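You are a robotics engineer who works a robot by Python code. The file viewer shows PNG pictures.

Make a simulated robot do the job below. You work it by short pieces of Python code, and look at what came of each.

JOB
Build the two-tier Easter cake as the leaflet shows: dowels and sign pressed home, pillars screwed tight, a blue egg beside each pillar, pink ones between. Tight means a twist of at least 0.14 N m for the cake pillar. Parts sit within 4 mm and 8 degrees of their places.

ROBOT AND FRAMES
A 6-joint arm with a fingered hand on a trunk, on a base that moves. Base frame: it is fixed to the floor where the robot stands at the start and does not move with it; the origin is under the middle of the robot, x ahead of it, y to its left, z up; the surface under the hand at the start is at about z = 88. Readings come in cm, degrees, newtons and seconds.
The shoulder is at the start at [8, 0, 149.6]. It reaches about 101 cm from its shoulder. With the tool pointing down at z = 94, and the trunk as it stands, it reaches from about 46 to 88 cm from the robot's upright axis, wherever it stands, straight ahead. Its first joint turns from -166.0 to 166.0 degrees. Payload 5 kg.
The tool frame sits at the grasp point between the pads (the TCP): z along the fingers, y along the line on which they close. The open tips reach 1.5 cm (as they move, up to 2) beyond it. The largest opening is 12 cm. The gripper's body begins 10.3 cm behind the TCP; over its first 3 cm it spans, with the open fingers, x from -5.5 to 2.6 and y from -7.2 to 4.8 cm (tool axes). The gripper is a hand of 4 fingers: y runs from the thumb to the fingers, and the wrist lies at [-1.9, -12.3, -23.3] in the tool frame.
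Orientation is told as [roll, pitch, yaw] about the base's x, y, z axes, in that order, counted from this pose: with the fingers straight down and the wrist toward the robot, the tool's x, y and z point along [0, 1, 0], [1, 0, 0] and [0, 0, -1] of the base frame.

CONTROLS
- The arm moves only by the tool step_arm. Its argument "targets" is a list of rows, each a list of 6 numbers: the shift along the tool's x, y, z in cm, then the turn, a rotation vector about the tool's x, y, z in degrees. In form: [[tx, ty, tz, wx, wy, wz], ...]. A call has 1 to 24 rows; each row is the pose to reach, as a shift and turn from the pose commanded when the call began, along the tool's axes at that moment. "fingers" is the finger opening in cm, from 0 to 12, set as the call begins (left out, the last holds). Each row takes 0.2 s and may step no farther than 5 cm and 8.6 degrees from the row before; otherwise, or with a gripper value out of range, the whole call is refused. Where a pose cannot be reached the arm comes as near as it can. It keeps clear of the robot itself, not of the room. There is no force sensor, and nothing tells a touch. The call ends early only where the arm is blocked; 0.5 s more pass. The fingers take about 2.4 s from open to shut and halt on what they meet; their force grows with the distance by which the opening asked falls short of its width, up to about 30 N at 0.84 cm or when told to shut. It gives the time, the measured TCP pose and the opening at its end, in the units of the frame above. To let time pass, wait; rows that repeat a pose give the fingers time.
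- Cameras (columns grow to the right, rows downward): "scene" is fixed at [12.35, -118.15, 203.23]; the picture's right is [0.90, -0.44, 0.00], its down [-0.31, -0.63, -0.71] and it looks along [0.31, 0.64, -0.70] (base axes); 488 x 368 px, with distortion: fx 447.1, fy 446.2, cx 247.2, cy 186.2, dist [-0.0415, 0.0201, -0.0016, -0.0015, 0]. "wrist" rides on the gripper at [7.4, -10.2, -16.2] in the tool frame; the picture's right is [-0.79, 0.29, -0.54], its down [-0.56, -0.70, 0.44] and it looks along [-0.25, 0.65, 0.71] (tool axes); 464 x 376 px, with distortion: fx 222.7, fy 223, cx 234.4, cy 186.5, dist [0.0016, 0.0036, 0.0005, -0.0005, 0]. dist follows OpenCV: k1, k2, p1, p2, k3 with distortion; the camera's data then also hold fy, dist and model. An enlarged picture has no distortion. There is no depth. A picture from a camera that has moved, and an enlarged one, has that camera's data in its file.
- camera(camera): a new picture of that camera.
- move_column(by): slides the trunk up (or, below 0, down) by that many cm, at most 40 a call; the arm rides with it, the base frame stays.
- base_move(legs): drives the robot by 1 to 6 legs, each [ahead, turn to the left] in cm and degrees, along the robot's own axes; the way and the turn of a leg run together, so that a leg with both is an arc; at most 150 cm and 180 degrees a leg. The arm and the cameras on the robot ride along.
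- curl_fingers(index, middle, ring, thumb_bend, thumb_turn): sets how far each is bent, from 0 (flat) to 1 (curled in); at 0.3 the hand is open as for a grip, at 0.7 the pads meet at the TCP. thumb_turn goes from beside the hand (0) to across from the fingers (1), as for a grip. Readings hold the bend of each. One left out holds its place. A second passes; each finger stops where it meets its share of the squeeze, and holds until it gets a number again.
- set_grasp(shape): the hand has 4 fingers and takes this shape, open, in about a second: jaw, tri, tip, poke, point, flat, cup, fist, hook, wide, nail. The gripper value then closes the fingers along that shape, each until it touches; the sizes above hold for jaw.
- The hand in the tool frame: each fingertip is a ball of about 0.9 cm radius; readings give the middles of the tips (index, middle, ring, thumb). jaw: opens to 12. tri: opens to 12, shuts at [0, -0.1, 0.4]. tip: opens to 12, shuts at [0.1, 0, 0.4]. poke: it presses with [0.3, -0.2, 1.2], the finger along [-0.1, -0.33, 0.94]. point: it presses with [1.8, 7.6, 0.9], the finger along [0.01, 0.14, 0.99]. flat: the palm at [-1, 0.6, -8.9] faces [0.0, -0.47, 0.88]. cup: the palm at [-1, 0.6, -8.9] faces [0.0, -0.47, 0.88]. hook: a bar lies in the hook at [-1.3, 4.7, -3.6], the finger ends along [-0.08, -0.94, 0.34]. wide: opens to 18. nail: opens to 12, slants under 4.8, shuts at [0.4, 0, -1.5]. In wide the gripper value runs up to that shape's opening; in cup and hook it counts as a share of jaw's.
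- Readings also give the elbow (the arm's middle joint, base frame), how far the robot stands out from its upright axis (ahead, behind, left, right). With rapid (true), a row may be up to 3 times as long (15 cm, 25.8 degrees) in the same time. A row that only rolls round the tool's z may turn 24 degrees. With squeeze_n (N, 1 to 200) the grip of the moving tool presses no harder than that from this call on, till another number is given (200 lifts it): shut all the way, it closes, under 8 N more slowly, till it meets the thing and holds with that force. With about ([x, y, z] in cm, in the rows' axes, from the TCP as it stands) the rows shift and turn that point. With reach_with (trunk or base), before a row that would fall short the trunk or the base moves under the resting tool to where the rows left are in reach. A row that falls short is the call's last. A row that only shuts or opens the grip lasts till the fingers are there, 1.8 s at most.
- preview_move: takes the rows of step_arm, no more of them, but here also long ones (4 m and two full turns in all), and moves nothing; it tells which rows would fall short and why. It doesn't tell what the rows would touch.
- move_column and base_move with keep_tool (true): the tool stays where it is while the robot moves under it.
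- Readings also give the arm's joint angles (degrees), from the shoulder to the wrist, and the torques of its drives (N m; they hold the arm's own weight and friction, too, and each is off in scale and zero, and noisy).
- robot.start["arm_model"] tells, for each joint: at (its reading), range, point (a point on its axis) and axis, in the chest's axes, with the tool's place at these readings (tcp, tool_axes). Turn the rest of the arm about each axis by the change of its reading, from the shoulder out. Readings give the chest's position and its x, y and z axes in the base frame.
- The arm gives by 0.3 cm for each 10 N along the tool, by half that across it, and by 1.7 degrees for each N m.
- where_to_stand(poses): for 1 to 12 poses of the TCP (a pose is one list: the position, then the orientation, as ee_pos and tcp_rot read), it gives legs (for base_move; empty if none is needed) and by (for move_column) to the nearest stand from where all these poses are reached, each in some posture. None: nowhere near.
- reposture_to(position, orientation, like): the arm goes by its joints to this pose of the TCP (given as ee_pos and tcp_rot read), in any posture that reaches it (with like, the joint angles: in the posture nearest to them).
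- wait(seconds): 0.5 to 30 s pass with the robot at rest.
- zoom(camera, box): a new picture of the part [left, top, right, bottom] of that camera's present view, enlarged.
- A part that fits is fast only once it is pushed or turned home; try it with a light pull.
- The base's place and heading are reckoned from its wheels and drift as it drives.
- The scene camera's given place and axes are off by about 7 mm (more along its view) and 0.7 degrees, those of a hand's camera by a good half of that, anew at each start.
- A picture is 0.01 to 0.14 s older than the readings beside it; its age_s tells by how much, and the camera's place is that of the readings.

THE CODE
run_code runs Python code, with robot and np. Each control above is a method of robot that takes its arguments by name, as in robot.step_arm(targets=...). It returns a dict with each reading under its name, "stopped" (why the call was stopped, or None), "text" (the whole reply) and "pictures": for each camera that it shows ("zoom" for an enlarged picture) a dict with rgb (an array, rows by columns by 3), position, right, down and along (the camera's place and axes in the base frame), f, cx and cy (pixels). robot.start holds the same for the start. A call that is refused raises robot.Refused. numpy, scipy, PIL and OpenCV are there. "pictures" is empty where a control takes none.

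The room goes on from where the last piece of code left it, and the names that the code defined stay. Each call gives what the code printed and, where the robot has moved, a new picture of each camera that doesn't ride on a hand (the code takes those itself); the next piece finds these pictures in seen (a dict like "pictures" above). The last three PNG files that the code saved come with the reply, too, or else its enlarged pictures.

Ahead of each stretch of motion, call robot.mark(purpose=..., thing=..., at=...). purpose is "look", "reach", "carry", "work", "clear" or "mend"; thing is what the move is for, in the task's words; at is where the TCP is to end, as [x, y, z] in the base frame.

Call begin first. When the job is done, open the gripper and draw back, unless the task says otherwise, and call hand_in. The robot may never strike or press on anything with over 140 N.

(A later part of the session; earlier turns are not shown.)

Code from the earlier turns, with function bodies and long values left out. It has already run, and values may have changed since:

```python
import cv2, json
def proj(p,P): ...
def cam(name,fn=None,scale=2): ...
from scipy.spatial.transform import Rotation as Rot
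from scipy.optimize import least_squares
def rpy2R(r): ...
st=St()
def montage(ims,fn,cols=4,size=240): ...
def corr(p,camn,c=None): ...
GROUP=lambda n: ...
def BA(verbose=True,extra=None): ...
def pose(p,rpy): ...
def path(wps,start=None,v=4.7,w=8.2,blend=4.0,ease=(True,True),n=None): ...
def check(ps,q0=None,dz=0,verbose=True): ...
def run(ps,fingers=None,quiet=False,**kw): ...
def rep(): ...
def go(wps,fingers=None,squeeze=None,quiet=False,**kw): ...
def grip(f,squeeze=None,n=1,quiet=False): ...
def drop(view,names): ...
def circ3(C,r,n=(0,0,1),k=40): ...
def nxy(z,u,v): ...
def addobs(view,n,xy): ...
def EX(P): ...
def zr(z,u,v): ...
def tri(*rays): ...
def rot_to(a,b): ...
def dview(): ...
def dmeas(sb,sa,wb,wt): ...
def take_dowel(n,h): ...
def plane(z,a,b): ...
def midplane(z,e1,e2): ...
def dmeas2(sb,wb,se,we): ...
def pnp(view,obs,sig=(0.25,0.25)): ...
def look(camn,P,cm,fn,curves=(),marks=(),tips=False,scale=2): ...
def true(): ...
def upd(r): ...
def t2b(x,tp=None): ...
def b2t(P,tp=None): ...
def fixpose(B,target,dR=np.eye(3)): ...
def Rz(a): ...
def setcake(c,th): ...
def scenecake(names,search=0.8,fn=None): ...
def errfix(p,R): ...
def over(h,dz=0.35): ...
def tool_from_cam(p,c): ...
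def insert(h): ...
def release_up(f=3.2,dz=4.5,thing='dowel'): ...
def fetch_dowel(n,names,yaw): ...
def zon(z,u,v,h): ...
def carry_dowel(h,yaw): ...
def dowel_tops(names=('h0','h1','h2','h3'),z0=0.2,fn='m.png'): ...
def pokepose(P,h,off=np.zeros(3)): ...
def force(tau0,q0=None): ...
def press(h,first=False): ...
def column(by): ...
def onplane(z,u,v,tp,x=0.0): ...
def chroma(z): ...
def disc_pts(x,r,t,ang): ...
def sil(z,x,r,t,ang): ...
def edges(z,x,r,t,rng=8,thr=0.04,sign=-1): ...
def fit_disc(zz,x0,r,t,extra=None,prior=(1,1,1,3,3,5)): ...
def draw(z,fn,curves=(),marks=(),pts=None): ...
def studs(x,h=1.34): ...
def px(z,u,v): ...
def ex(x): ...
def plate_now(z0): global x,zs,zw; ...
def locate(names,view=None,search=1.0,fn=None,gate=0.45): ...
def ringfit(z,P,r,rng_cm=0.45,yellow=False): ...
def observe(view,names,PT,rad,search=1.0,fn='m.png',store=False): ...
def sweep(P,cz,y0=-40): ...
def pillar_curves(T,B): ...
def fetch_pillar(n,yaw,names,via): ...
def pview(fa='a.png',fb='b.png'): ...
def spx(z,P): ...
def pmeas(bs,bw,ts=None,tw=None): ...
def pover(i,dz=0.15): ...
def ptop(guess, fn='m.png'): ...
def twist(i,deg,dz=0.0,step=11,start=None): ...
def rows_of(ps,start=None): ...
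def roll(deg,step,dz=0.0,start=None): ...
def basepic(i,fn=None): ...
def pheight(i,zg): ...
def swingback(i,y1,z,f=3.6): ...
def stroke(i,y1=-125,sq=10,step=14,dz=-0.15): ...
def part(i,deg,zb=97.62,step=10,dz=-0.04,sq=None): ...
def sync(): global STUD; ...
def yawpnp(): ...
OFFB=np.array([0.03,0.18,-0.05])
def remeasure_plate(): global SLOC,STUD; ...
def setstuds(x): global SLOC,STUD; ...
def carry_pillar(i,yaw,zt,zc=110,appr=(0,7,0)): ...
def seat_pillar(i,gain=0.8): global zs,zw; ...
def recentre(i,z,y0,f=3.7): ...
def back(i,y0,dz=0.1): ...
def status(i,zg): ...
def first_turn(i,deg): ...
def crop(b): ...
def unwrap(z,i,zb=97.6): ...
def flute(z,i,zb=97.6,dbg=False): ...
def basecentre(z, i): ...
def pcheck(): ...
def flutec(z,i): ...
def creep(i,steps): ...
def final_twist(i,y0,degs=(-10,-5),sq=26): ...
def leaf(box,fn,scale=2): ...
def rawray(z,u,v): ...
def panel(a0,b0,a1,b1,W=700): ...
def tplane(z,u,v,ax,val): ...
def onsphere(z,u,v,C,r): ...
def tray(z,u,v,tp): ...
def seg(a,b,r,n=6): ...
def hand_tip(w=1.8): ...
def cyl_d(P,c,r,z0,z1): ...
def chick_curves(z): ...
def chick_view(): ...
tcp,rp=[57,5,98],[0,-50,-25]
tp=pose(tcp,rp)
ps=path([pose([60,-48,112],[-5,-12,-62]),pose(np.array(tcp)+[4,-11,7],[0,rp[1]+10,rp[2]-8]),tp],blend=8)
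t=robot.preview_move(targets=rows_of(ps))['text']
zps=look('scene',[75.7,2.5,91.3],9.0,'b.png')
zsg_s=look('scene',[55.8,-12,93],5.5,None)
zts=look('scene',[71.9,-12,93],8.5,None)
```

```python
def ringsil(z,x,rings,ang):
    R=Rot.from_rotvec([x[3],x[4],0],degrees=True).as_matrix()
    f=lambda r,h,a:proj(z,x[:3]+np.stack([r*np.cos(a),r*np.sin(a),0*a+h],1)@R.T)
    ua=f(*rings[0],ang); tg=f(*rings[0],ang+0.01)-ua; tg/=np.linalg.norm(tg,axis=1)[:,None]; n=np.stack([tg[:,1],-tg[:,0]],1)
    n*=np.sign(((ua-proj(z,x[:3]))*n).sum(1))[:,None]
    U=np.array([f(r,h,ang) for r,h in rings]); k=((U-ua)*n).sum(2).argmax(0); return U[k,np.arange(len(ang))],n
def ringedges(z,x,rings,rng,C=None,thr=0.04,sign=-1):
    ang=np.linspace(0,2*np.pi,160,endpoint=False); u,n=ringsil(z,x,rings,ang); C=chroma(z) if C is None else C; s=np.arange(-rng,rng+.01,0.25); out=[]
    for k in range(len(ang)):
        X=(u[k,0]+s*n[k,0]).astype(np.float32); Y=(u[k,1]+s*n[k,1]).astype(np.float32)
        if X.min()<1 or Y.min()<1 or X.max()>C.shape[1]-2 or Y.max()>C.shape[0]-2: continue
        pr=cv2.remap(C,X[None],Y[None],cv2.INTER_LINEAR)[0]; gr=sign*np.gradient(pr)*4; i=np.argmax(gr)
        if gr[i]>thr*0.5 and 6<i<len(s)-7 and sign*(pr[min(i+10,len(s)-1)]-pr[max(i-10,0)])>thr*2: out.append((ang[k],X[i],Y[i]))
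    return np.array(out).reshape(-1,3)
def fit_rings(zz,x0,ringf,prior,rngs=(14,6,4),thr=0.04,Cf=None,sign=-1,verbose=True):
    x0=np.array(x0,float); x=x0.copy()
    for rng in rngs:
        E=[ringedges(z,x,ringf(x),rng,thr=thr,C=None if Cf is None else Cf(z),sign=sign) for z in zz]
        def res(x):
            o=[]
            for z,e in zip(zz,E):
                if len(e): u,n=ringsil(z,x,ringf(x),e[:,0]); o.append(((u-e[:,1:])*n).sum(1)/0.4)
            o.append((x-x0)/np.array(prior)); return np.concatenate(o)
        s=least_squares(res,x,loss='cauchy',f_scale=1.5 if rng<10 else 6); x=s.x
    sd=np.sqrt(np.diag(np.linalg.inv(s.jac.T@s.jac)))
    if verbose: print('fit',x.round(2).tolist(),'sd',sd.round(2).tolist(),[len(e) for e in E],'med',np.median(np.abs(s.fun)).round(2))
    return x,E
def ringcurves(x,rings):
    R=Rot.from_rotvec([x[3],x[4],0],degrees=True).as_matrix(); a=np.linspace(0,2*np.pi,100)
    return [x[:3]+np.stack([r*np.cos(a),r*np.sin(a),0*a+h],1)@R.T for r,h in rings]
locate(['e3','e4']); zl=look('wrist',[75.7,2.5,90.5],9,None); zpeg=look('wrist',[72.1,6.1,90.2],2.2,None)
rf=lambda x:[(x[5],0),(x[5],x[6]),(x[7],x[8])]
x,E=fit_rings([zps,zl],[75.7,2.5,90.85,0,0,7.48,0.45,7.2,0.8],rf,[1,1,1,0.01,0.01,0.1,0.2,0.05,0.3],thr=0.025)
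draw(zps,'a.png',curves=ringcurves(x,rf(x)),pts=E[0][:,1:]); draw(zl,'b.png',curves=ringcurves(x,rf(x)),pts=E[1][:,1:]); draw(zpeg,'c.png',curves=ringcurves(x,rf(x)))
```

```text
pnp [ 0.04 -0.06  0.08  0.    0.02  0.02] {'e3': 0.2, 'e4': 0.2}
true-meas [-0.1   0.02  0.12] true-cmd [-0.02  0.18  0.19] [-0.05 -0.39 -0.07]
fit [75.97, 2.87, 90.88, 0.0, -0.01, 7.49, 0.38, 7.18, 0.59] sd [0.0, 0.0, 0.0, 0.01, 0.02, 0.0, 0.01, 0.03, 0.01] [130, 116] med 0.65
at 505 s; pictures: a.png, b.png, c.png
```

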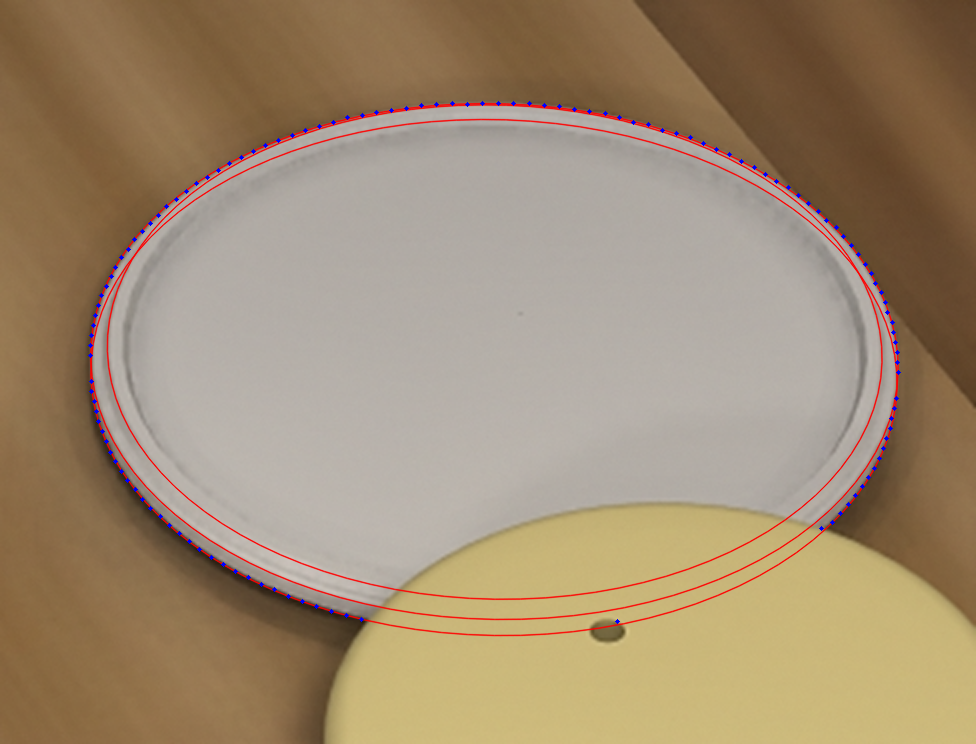

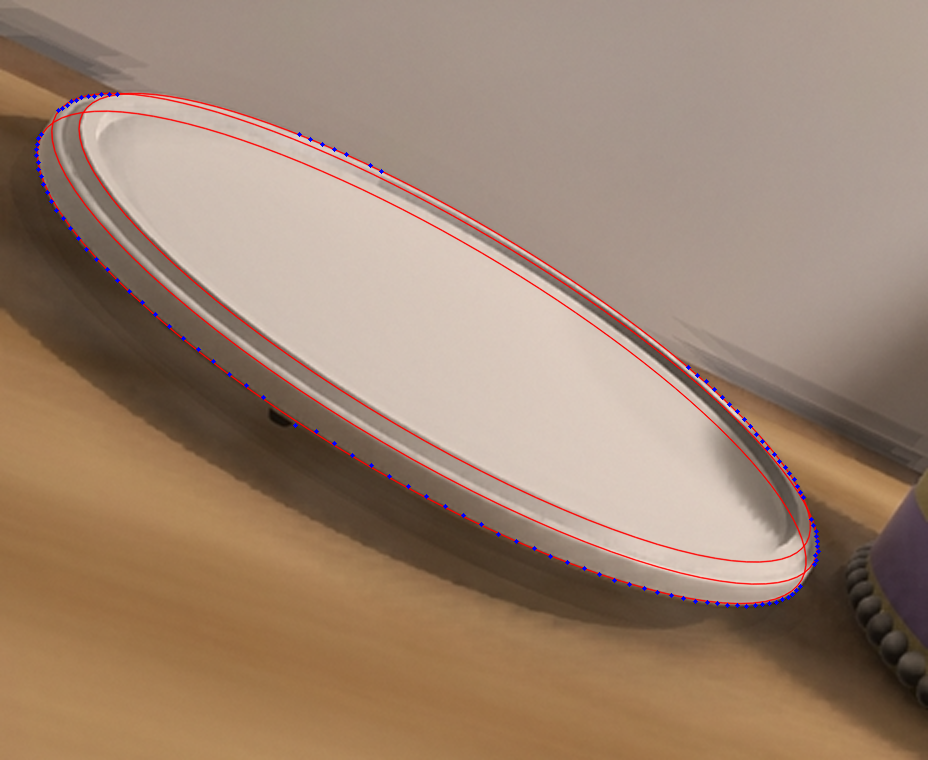

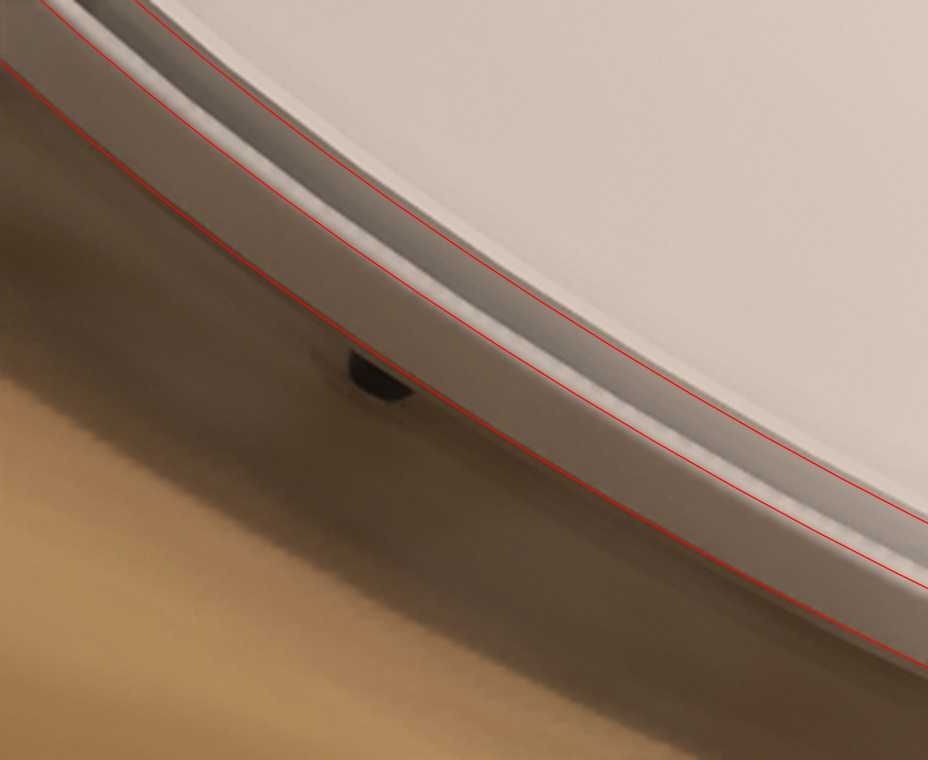

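```python
TP=x.copy(); TPR=[(7.49,0),(7.49,0.39),(7.19,0.62)]
for uv in [(372,385),(381.5,372),(367,393)]:
    o,d=zr(zpeg,*uv); P=o+d*(89.87-o[2])/d[2]; r=P[:2]-TP[:2]
    ss=np.linspace(20,36,3201); Q=o+ss[:,None]*d; k=np.argmin(np.abs(np.linalg.norm(Q[:,:2]-TP[:2],axis=1)-5.09)); rq=Q[k,:2]-TP[:2]
    print(uv,P.round(2),np.linalg.norm(r).round(2),np.degrees(np.arctan2(r[1],r[0])).round(2),'| on circle',Q[k].round(2),np.degrees(np.arctan2(rq[1],rq[0])).round(2))
draw(zsg_s,'a.png'); draw(zts,'b.png')
```

```text
(372, 385) [72.32  6.43 89.87] 5.09 135.72 | on circle [72.33  6.43 89.87] 135.71
(381.5, 372) [72.56  6.32 89.87] 4.85 134.67 | on circle [72.33  6.43 89.96] 135.73
(367, 393) [72.18  6.49 89.87] 5.24 136.33 | on circle [72.32  6.43 89.82] 135.75
at 505 s; pictures: a.png, b.png
```

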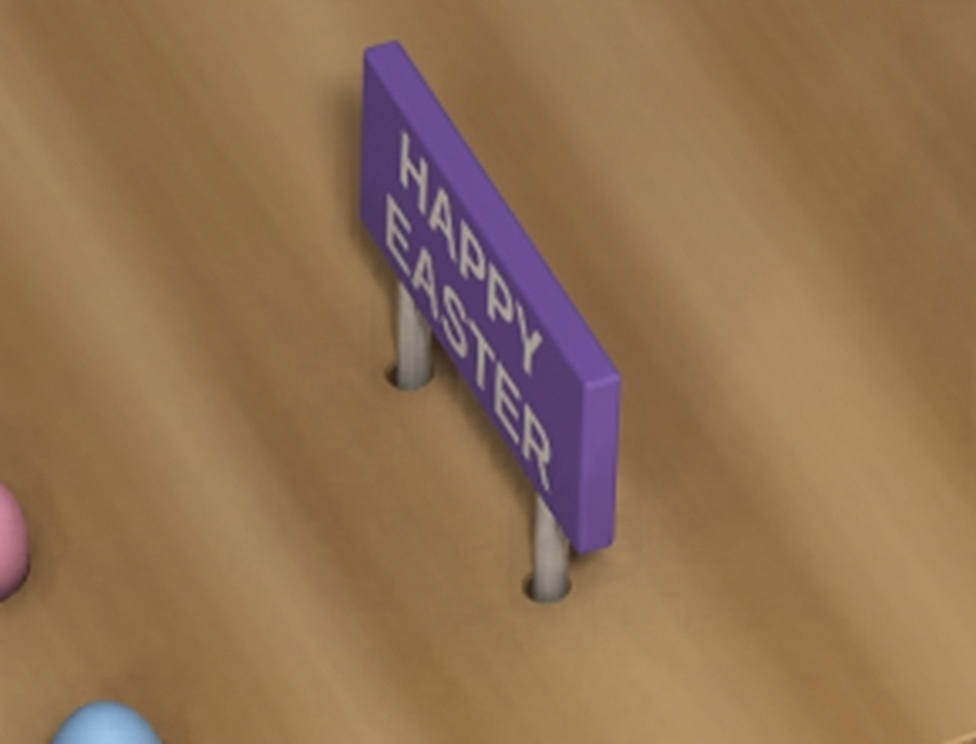

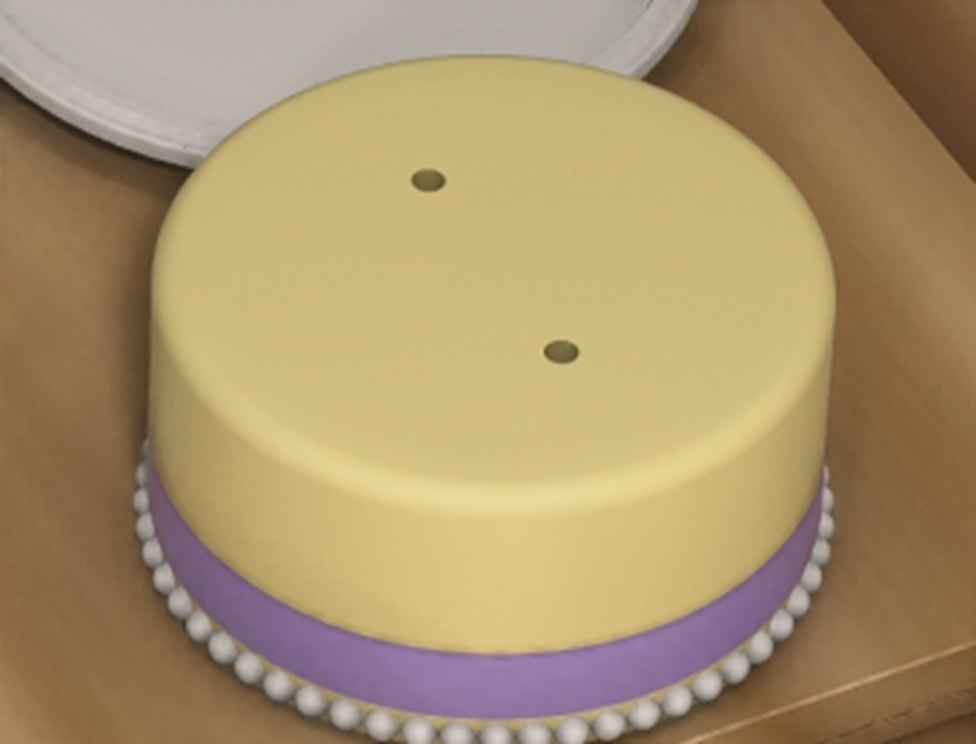

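```python
PEG0=135.72
Rg=rpy2R([0,4,-10]); gp=np.r_[TP[:2],91.0]-Rg@[-0.7,1.7,0]
robot.mark(purpose='reach',thing='top plate',at=gp.round(1).tolist())
ps=path([pose([66,4,101],[0,-22,-17]),(gp+[0,0,5.0]-OFFB,Rg)],blend=8); check(ps)
P,r=hand_tip(2.7); print(' low',[round(float(((p+P@R.T)[:,2]-r).min()),1) for p,R in ps])
run(ps,fingers=8,squeeze_n=14)
upd(robot.curl_fingers(index=0.13,middle=0.13,ring=0.13,thumb_bend=0.28,thumb_turn=1.0)); rep(); print(st.last['bend'])
locate(['t1','t2','e4','e3'])
zs=look('scene',t2b([0,1.5,-1]),12,'a.png',tips=True); zw=look('wrist',t2b([0,1,1]),13,'b.png',tips=True,curves=ringcurves(TP,TPR))
```

```text
check rows 9 err 0.01 margin 38 elbow z 110 maxdq 10 q [-25.  34.  65. -19. -72.  35.]
 low [95.5, 96.5, 97.3, 97.8, 97.8, 97.2, 96.2, 95.2, 94.6]
t 507.3 pos [74.43, 3.72, 96.24] rot [-0.1, 3.9, -9.9] w 8.07 | err [0.04 0.04 0.07] [-0.12 -0.08  0.11]
   tips [[-0.08, 4.91, 0.54], [-1.1, -0.48, -5.4], [-3.37, -0.95, -6.56], [-0.03, -4.95, 0.39]] q [-24.6, 34.4, 0.0, 65.7, -18.5, -72.5, 34.9] tau [-1.17, 25.42, 1.98, 9.09, -0.39, 0.9, 0.35]
t 508.6 pos [74.43, 3.74, 96.21] rot [-0.1, 3.9, -9.8] w 13.06 | err [0.04 0.06 0.04] [-0.12 -0.08  0.21]
   tips [[0.89, 7.4, 0.13], [-1.31, 0.02, -3.84], [-3.5, -0.6, -5.26], [0.02, -7.09, 0.2]] q [-24.6, 34.3, 0.0, 65.8, -18.6, -72.4, 35.0] tau [-0.41, 25.44, 2.38, 9.73, -0.34, 0.89, 0.21]
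[0.28, 0.85, 0.88, 0.34, 0.97]
pnp [-0.16 -0.08  0.01 -0.01  0.01  0.03] {'t1': 1.0, 't2': 0.8}
true-meas [-0.    0.26 -0.08] true-cmd [ 0.04  0.32 -0.04] [ 0.02 -0.23  0.11]
at 509 s; pictures: scene, a.png, b.png
```

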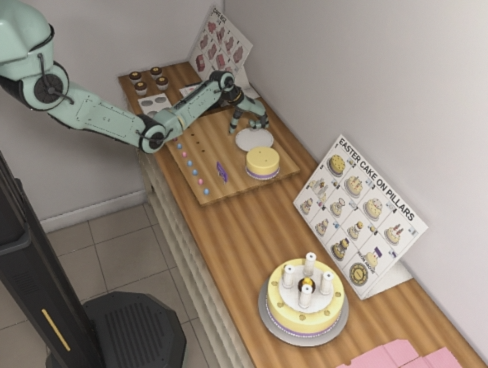

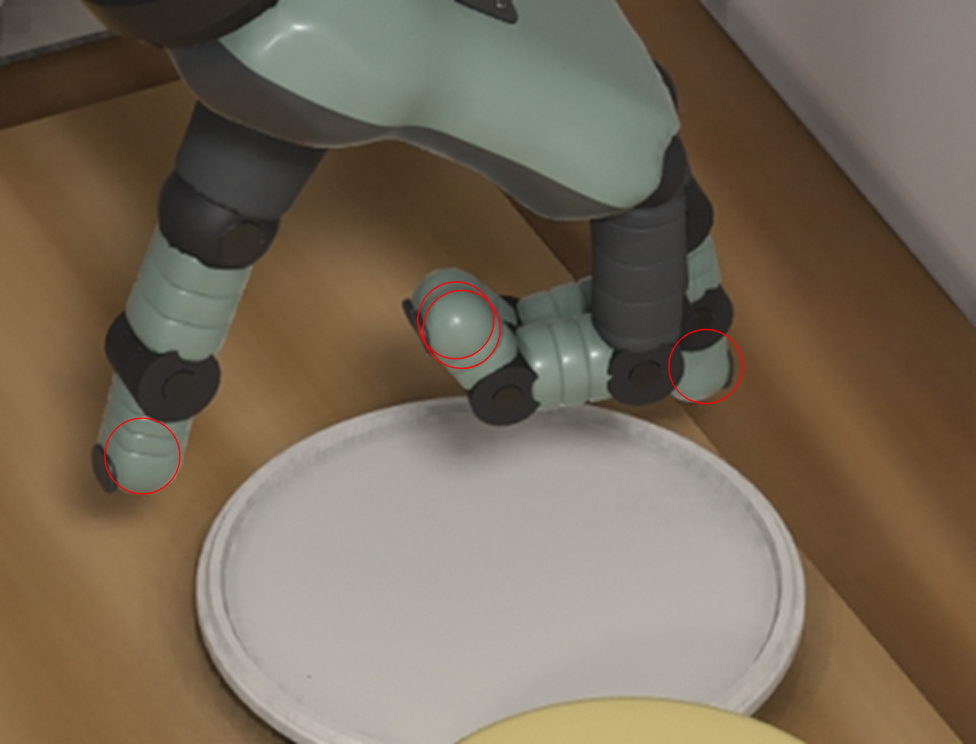

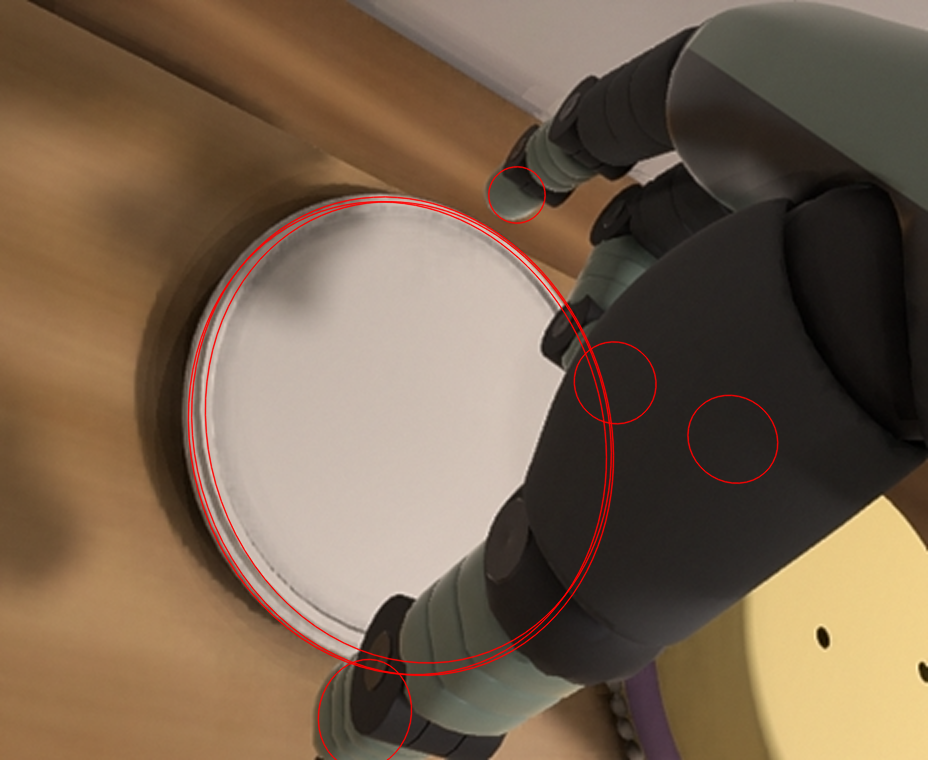

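```python
r=upd(robot.camera(camera='scene')); print(r['clock'],r.get('bend'),r.get('fingertips'))
if r.get('bend') is None or r['bend'][1]>0.16:
    upd(robot.wait(seconds=1.0)); rep(); print(st.last['bend'])
zs=look('scene',t2b([0,1.5,-1]),12,'a.png',tips=True)
```

```text
Traceback (most recent call last):
  File "code153", line 1, in <module>
    r=upd(robot.camera(camera='scene')); print(r['clock'],r.get('bend'),r.get('fingertips'))
  File "code29", line 31, in upd
    st.last=r; st.true=None; CUR['wrist']=np.zeros(6); st.log.append((r['ee_pos'],r['tcp_rot'],r['chest position'],r['chest axes'],r['robot x, y, heading'],r['joint angles'])); return r
                                                                      ~^^^^^^^^^^
KeyError: 'ee_pos'
at 509 s; pictures: none, as the robot has not moved
```

```python
upd(robot.wait(seconds=0.5)); rep(); print(st.last['bend'])
locate(['t1','t2'])
zs=look('scene',t2b([0,1.5,-1]),12,'a.png',tips=True); zw=look('wrist',t2b([0,1,1]),13,'b.png',tips=True,curves=ringcurves(TP,TPR))
```

```text
t 509.1 pos [74.43, 3.74, 96.21] rot [-0.1, 3.9, -9.8] w 14.48 | err [0.04 0.06 0.04] [-0.12 -0.08  0.21]
   tips [[1.09, 8.74, -0.46], [-1.36, 0.63, -3.25], [-3.41, -0.36, -4.55], [0.05, -7.14, 0.21]] q [-24.6, 34.3, 0.0, 65.8, -18.6, -72.4, 35.0] tau [-0.39, 25.35, 1.93, 9.88, -0.27, 0.92, 0.36]
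[0.2, 0.81, 0.85, 0.29, 0.97]
pnp [-0.16 -0.09  0.01 -0.    0.01  0.03] {'t1': 1.0, 't2': 0.8}
true-meas [ 0.    0.26 -0.08] true-cmd [ 0.04  0.32 -0.04] [ 0.02 -0.23  0.1 ]
at 509 s; pictures: scene, a.png, b.png
```

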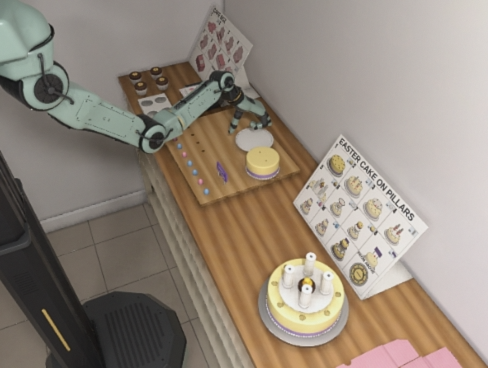

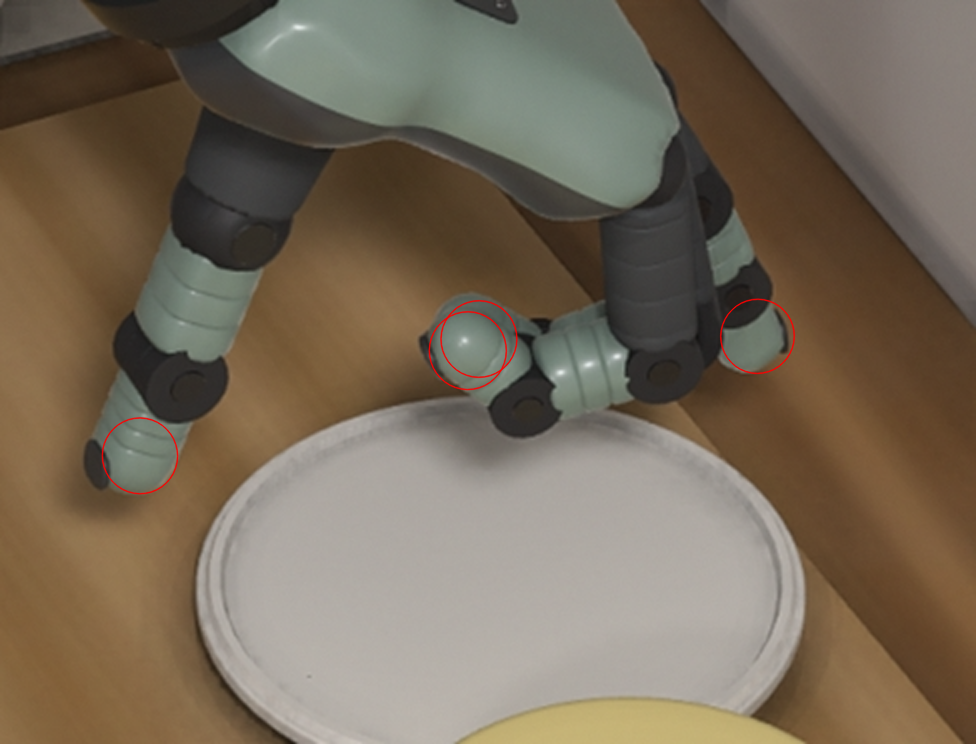

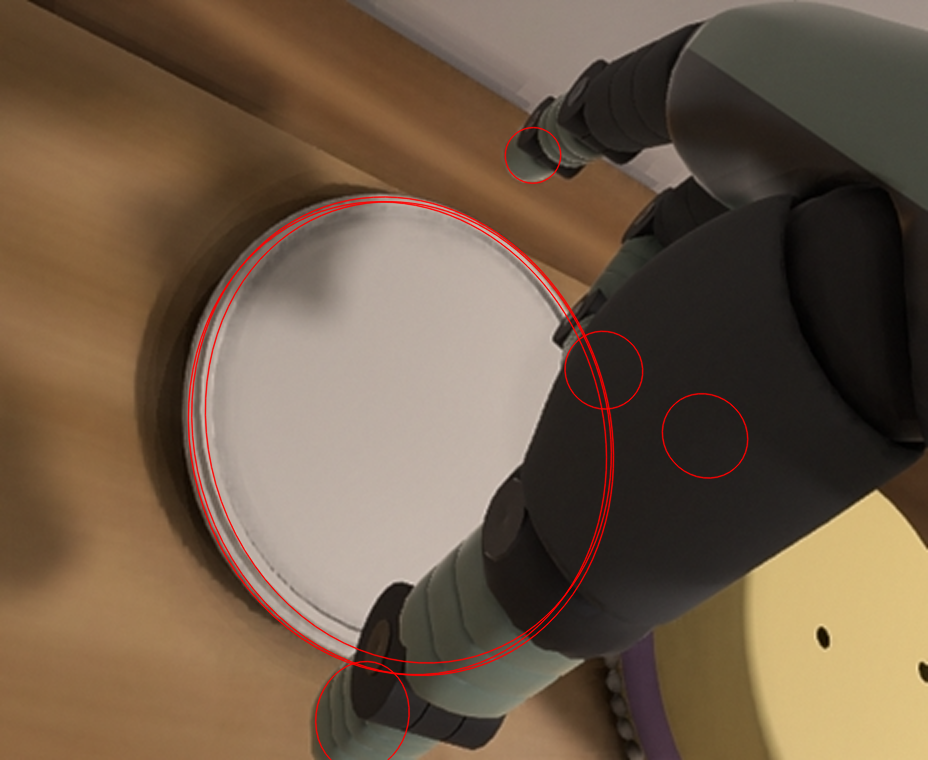

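```python
upd(robot.wait(seconds=4.0)); rep(); print(st.last['bend'])
if st.last['bend'][2]>0.15: upd(robot.wait(seconds=1.0)); rep(); print(st.last['bend'])
locate(['t1','t2'])
zs=look('scene',t2b([0,1.5,-1]),12,'a.png',tips=True); zw=look('wrist',t2b([0,1,1]),13,'b.png',tips=True,curves=ringcurves(TP,TPR))
```

```text
t 513.1 pos [74.43, 3.74, 96.21] rot [-0.1, 3.9, -9.8] w 15.51 | err [0.04 0.06 0.04] [-0.12 -0.08  0.21]
   tips [[1.13, 9.69, -1.14], [-1.36, 6.92, -0.5], [-3.63, 5.63, -1.13], [0.05, -7.14, 0.21]] q [-24.6, 34.3, 0.0, 65.8, -18.6, -72.4, 35.0] tau [-0.42, 26.12, 1.74, 9.51, -0.34, 0.8, 0.28]
[0.13, 0.32, 0.41, 0.25, 0.97]
t 514.1 pos [74.43, 3.74, 96.21] rot [-0.1, 3.9, -9.8] w 15.53 | err [0.04 0.06 0.04] [-0.12 -0.08  0.21]
   tips [[1.13, 9.69, -1.14], [-1.35, 7.69, -0.27], [-3.64, 6.53, -1.0], [0.05, -7.14, 0.21]] q [-24.6, 34.3, 0.0, 65.8, -18.6, -72.4, 35.0] tau [-0.1, 25.35, 1.68, 9.48, -0.34, 0.95, 0.29]
[0.13, 0.27, 0.35, 0.24, 0.97]
pnp [-0.16 -0.09  0.01 -0.    0.01  0.03] {'t1': 1.0, 't2': 0.8}
true-meas [ 0.    0.26 -0.08] true-cmd [ 0.04  0.32 -0.04] [ 0.02 -0.23  0.11]
at 514 s; pictures: scene, a.png, b.png
```

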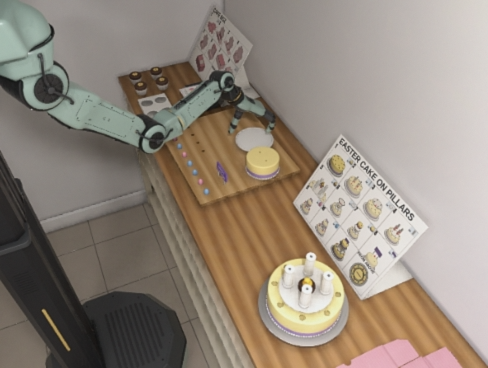

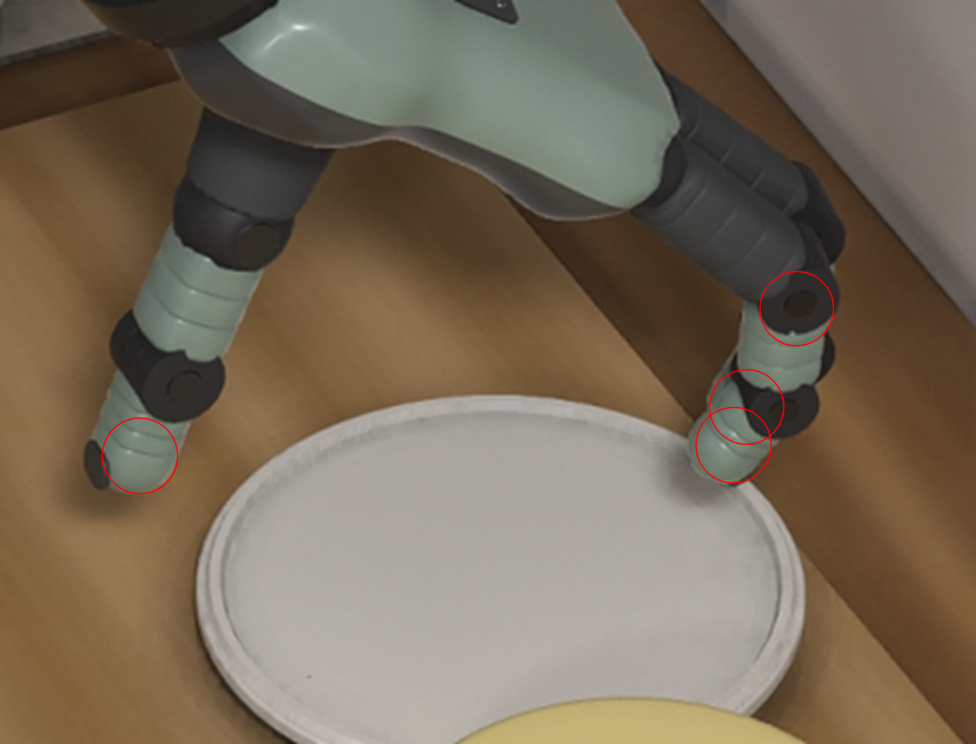

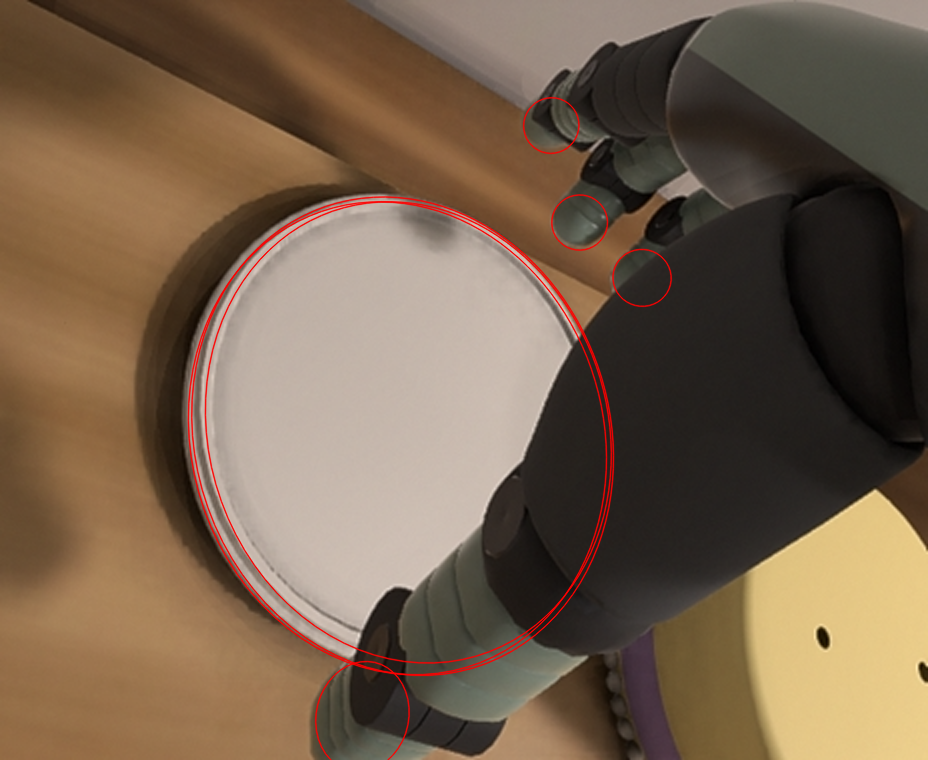

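```python
upd(robot.wait(seconds=2.5)); rep(); print(st.last['bend'])
locate(['t1','t2'])
zs=look('scene',t2b([0,1.5,-1]),12,'a.png',tips=True); zw=look('wrist',t2b([0,1,1]),13,'b.png',tips=True,curves=ringcurves(TP,TPR))
```

```text
t 516.6 pos [74.43, 3.74, 96.21] rot [-0.1, 3.9, -9.8] w 15.52 | err [0.04 0.06 0.04] [-0.12 -0.08  0.21]
   tips [[1.13, 9.69, -1.14], [-1.45, 9.54, -0.31], [-3.84, 8.36, -0.74], [0.01, -7.23, 0.09]] q [-24.6, 34.3, 0.0, 65.8, -18.6, -72.4, 35.0] tau [-0.21, 25.64, 1.71, 9.7, -0.34, 0.96, 0.16]
[0.13, 0.18, 0.23, 0.23, 0.98]
pnp [-0.16 -0.09  0.01 -0.01  0.01  0.03] {'t1': 1.0, 't2': 0.9}
true-meas [ 0.    0.26 -0.08] true-cmd [ 0.04  0.33 -0.04] [ 0.02 -0.23  0.11]
at 517 s; pictures: scene, a.png, b.png
```

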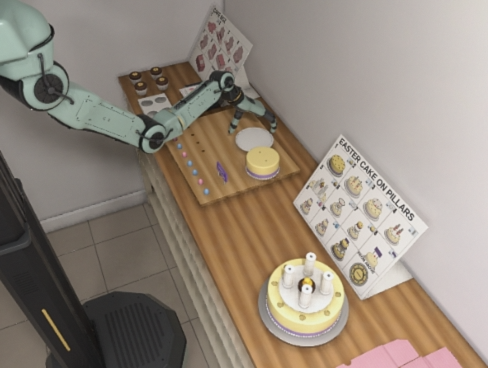

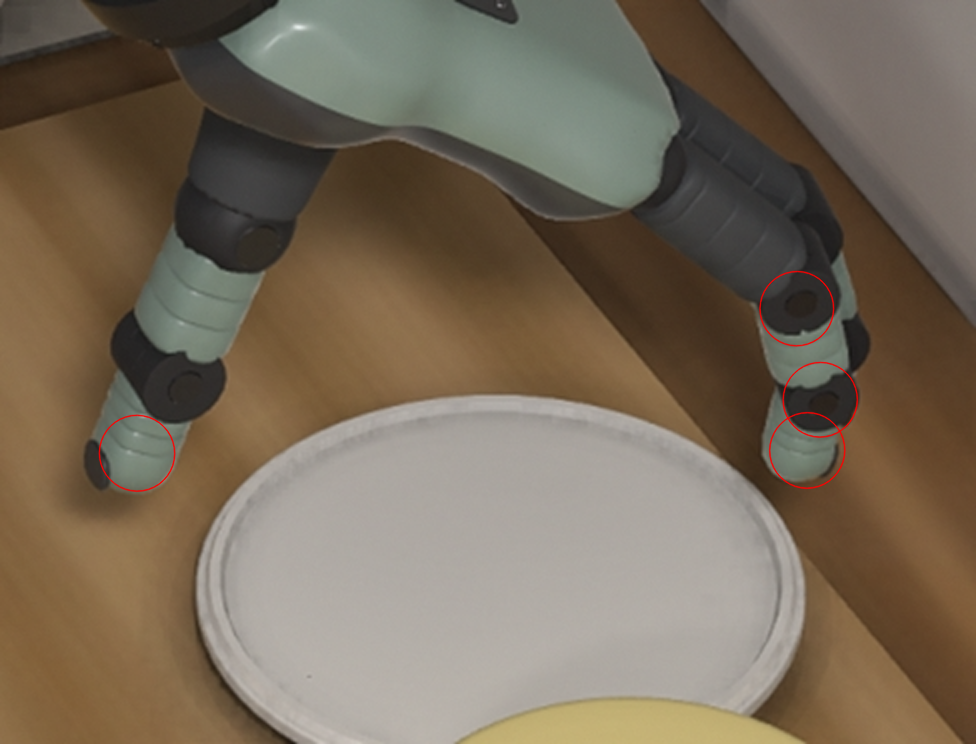

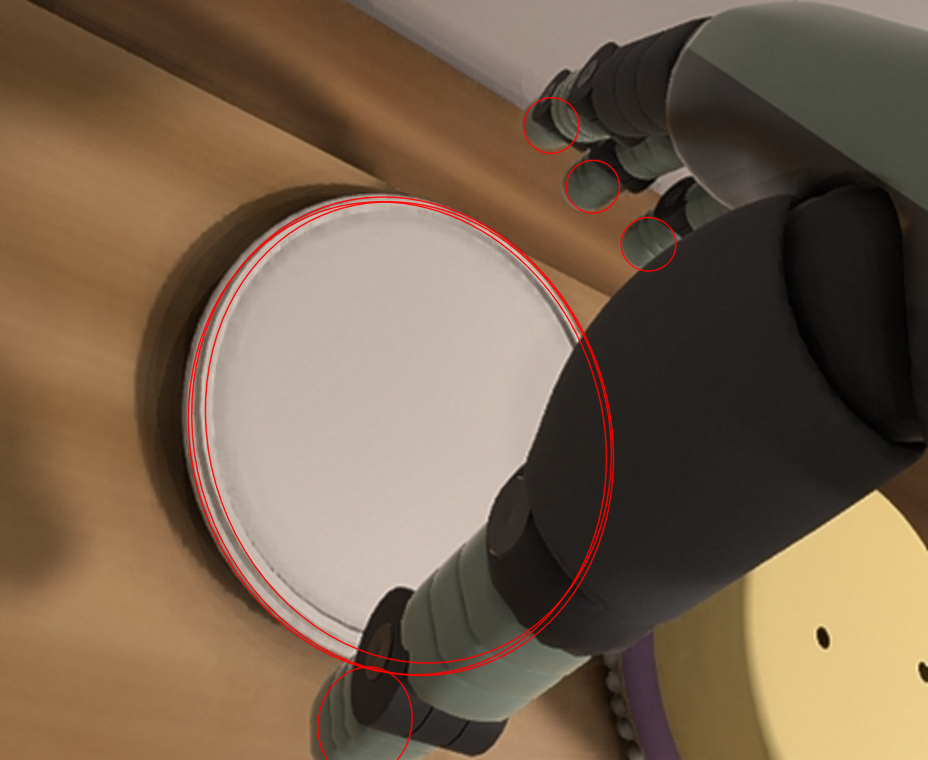

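```python
zi=look('wrist',t2b([1,8.5,-3]),4,'b.png',tips=True); zt_=look('scene',t2b([0,-6.5,-2]),4,'a.png',tips=True)
for n,uv,x_ in [('th IP',(183,386),-1.05),('th MCP',(261,241),-1.35),('ring DIP',(824,402),-4.8),('ring PIP',(801,302),-4.7)]: print(n,onplane(zs,*uv,true(),x_))
print(onplane(zw,587,69,true(),2.05),onplane(zw,375,650,true(),1.05),onplane(zw,506,515,true(),1.35))
print(tri(tray(zs,183,386,true()),(tray(zw,375,650,true())[0]-[2.1,0,0],tray(zw,375,650,true())[1])))
```

```text
th IP [-1.05 -6.51 -2.59]
th MCP [-1.35 -4.95 -6.78]
ring DIP [-4.8   8.21 -2.91]
ring PIP [-4.7   7.31 -5.87]
[ 2.05  8.4  -4.39] [ 1.05 -6.45 -1.6 ] [ 1.35 -4.74 -5.36]
(array([-0.74713224, -6.51250622, -2.33014445]), [0.096, 0.096])
at 517 s; pictures: b.png, a.png
```

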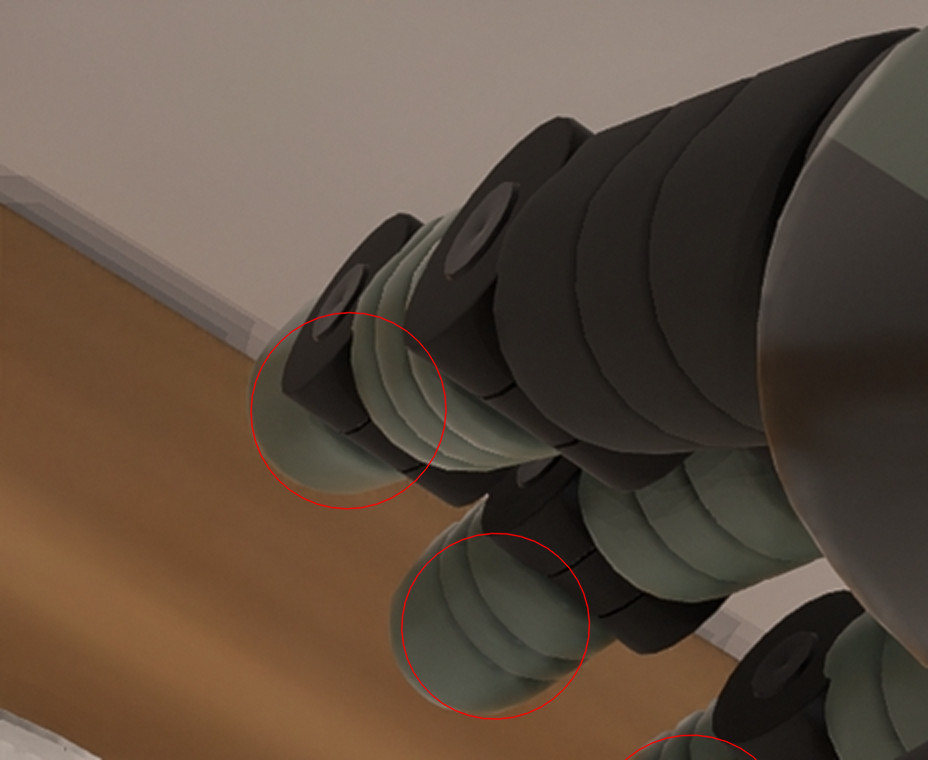

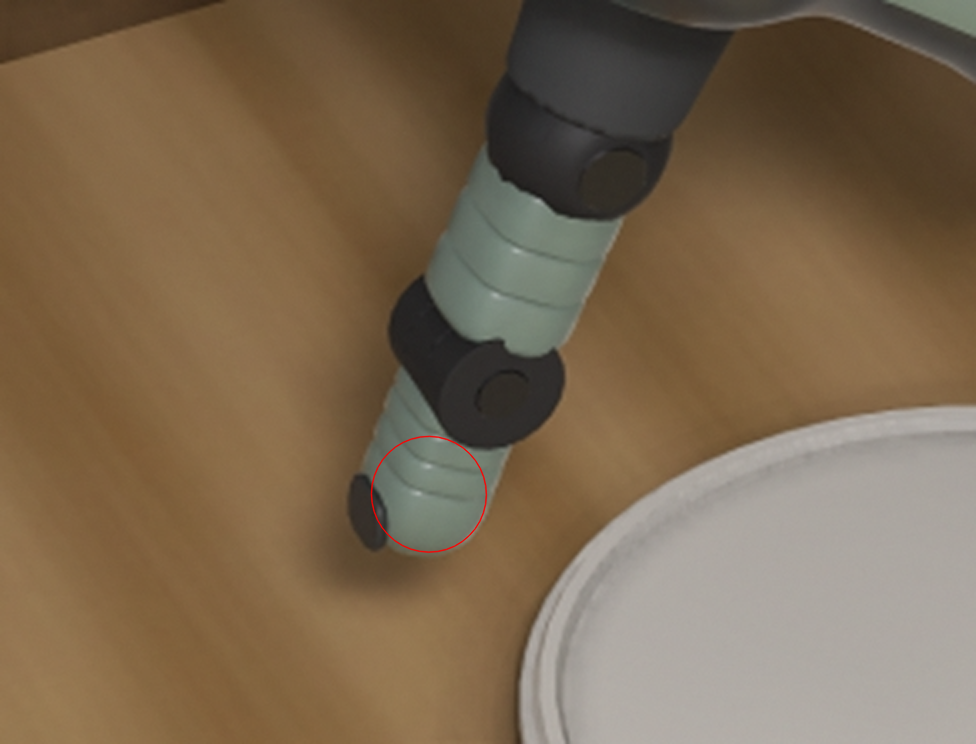

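```python
upd(robot.curl_fingers(index=0.085,middle=0.115,ring=0.09)); rep(); print(st.last['bend'])
upd(robot.wait(seconds=1.5)); rep(); print(st.last['bend'])
locate(['t1','t2'])
zw=look('wrist',t2b([0,1,3]),11,None); x2,E=fit_rings([zw],TP[:5],lambda x:TPR,[0.5,0.5,0.5,0.01,0.01],thr=0.025); print(x2-TP[:5], b2t(x2[:3]))
draw(zw,'b.png',curves=ringcurves(x2,TPR),pts=E[0][:,1:])
```

```text
t 517.9 pos [74.43, 3.74, 96.21] rot [-0.1, 3.9, -9.8] w 16.27 | err [0.04 0.06 0.04] [-0.12 -0.08  0.21]
   tips [[1.31, 10.41, -1.68], [-1.44, 10.68, -0.66], [-3.92, 9.92, -1.33], [0.01, -7.23, 0.09]] q [-24.6, 34.3, 0.0, 65.8, -18.6, -72.4, 35.0] tau [-0.96, 26.05, 2.12, 9.63, -0.36, 0.9, 0.3]
[0.08, 0.11, 0.13, 0.26, 0.99]
t 519.4 pos [74.43, 3.74, 96.21] rot [-0.1, 3.9, -9.8] w 16.18 | err [0.04 0.06 0.04] [-0.12 -0.08  0.21]
   tips [[1.29, 10.24, -1.61], [-1.41, 10.79, -0.72], [-3.98, 10.43, -1.7], [0.05, -7.18, 0.22]] q [-24.6, 34.3, 0.0, 65.8, -18.6, -72.4, 35.0] tau [-0.43, 24.95, 1.81, 9.01, -0.41, 0.95, 0.22]
[0.08, 0.11, 0.09, 0.29, 0.99]
pnp [-0.16 -0.09  0.01 -0.01  0.01  0.03] {'t1': 1.0, 't2': 0.8}
true-meas [ 0.    0.26 -0.08] true-cmd [ 0.04  0.32 -0.04] [ 0.02 -0.23  0.11]
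fit [76.09, 3.09, 90.76, 0.0, -0.01] sd [0.01, 0.0, 0.01, 0.01, 0.01] [102] med 0.35
[ 1.17307619e-01  2.16038010e-01 -1.23171959e-01 -4.31548993e-04
 -1.91001488e-04] [-0.61965065  2.13997963  5.24176711]
at 519 s; pictures: scene, b.png
```

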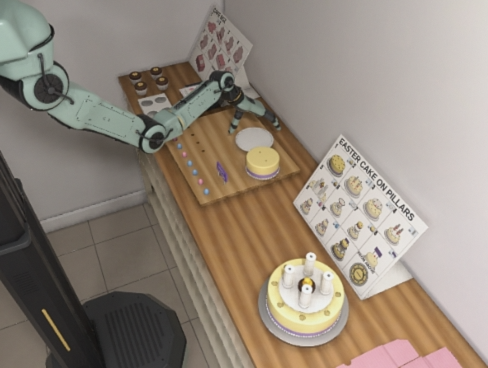

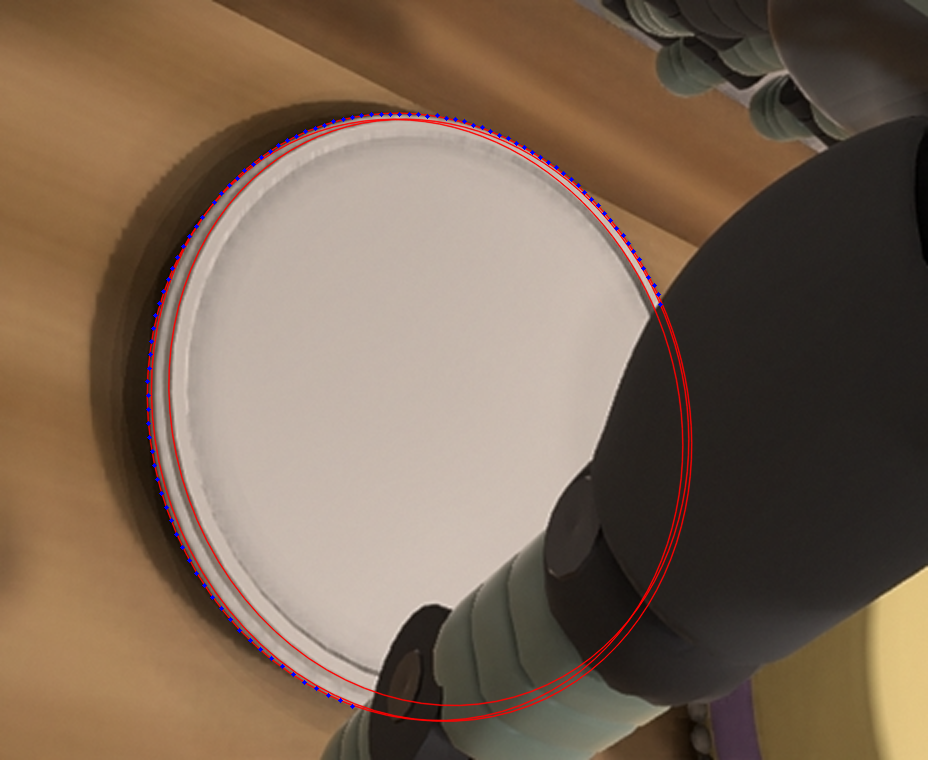

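```python
pt,Rt=true(); want=np.array([-0.75,1.62,-0.2]); d=x2[:3]-(pt+Rt@want); print(d)
p0,R_=st.cmd; p1=p0+d
run(path([(p1+[0,0,1.6],R_)],v=1.8,ease=(True,False))+path([(p1,R_)],start=(p1+[0,0,1.6],R_),v=0.7,ease=(False,True))+[(p1,R_)])
def topplate_view(x0,fit=True):
    zw=look('wrist',x0[:3],10,None); zs=look('scene',x0[:3]+[0,0,1],11,None)
    xw,Ew=fit_rings([zw],x0[:5],lambda x:TPR,[0.5,0.5,0.5,0.01,0.01],thr=0.025)
    xs,Es=fit_rings([zs],x0[:5],lambda x:TPR,[0.5,0.5,0.001,0.01,0.01],thr=0.025)
    tips=lambda z:[circ3(t2b(t),0.9,t2b(t)-z['position']) for t in st.last['fingertips']]
    draw(zw,'b.png',curves=ringcurves(xw,TPR)[:1]+tips(zw),pts=Ew[0][:,1:]); draw(zs,'a.png',curves=ringcurves(xs,TPR)[:1]+tips(zs),pts=Es[0][:,1:])
    return xw,xs,zw,zs
locate(['t1','t2']); xw,xs,zw,zs=topplate_view(TP); print('in tool',b2t(xw[:3]).round(2),[(t2b(t)-xw[:3]).round(2) for t in st.last['fingertips']],[np.linalg.norm((t2b(t)-xw[:3])[:2]).round(2) for t in st.last['fingertips']])
```

```text
[ 0.18126138  0.10622682 -5.46406984]
t 521.2 pos [74.66, 3.93, 90.77] rot [-0.1, 3.9, -9.8] w 16.18 | err [0.09 0.15 0.07] [-0.12 -0.08  0.21]
   tips [[1.29, 10.24, -1.61], [-1.41, 10.79, -0.72], [-3.98, 10.43, -1.7], [0.05, -7.18, 0.22]] q [-24.6, 35.3, 0.0, 54.8, -19.9, -63.1, 38.6] tau [-0.81, 26.7, 1.56, 8.7, -0.41, 0.86, 0.41]
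true-meas [-0.13 -0.12 -0.04] true-cmd [-0.04  0.03  0.03] [ 0.04 -0.01  0.23]
fit [75.91, 2.74, 90.91, 0.0, -0.0] sd [0.01, 0.0, 0.01, 0.01, 0.01] [92] med 0.66
fit [75.98, 2.85, 90.88, 0.01, -0.19] sd [0.0, 0.01, 0.0, 0.01, 0.05] [94] med 0.5
in tool [-0.83  1.52 -0.28] [array([9.02, 0.59, 0.72]), array([ 9.04, -2.15, -0.21]), array([ 8.32, -4.63,  0.79]), array([-8.44,  2.34,  0.1 ])] [np.float64(9.04), np.float64(9.29), np.float64(9.52), np.float64(8.76)]
at 521 s; pictures: scene, b.png, a.png
```

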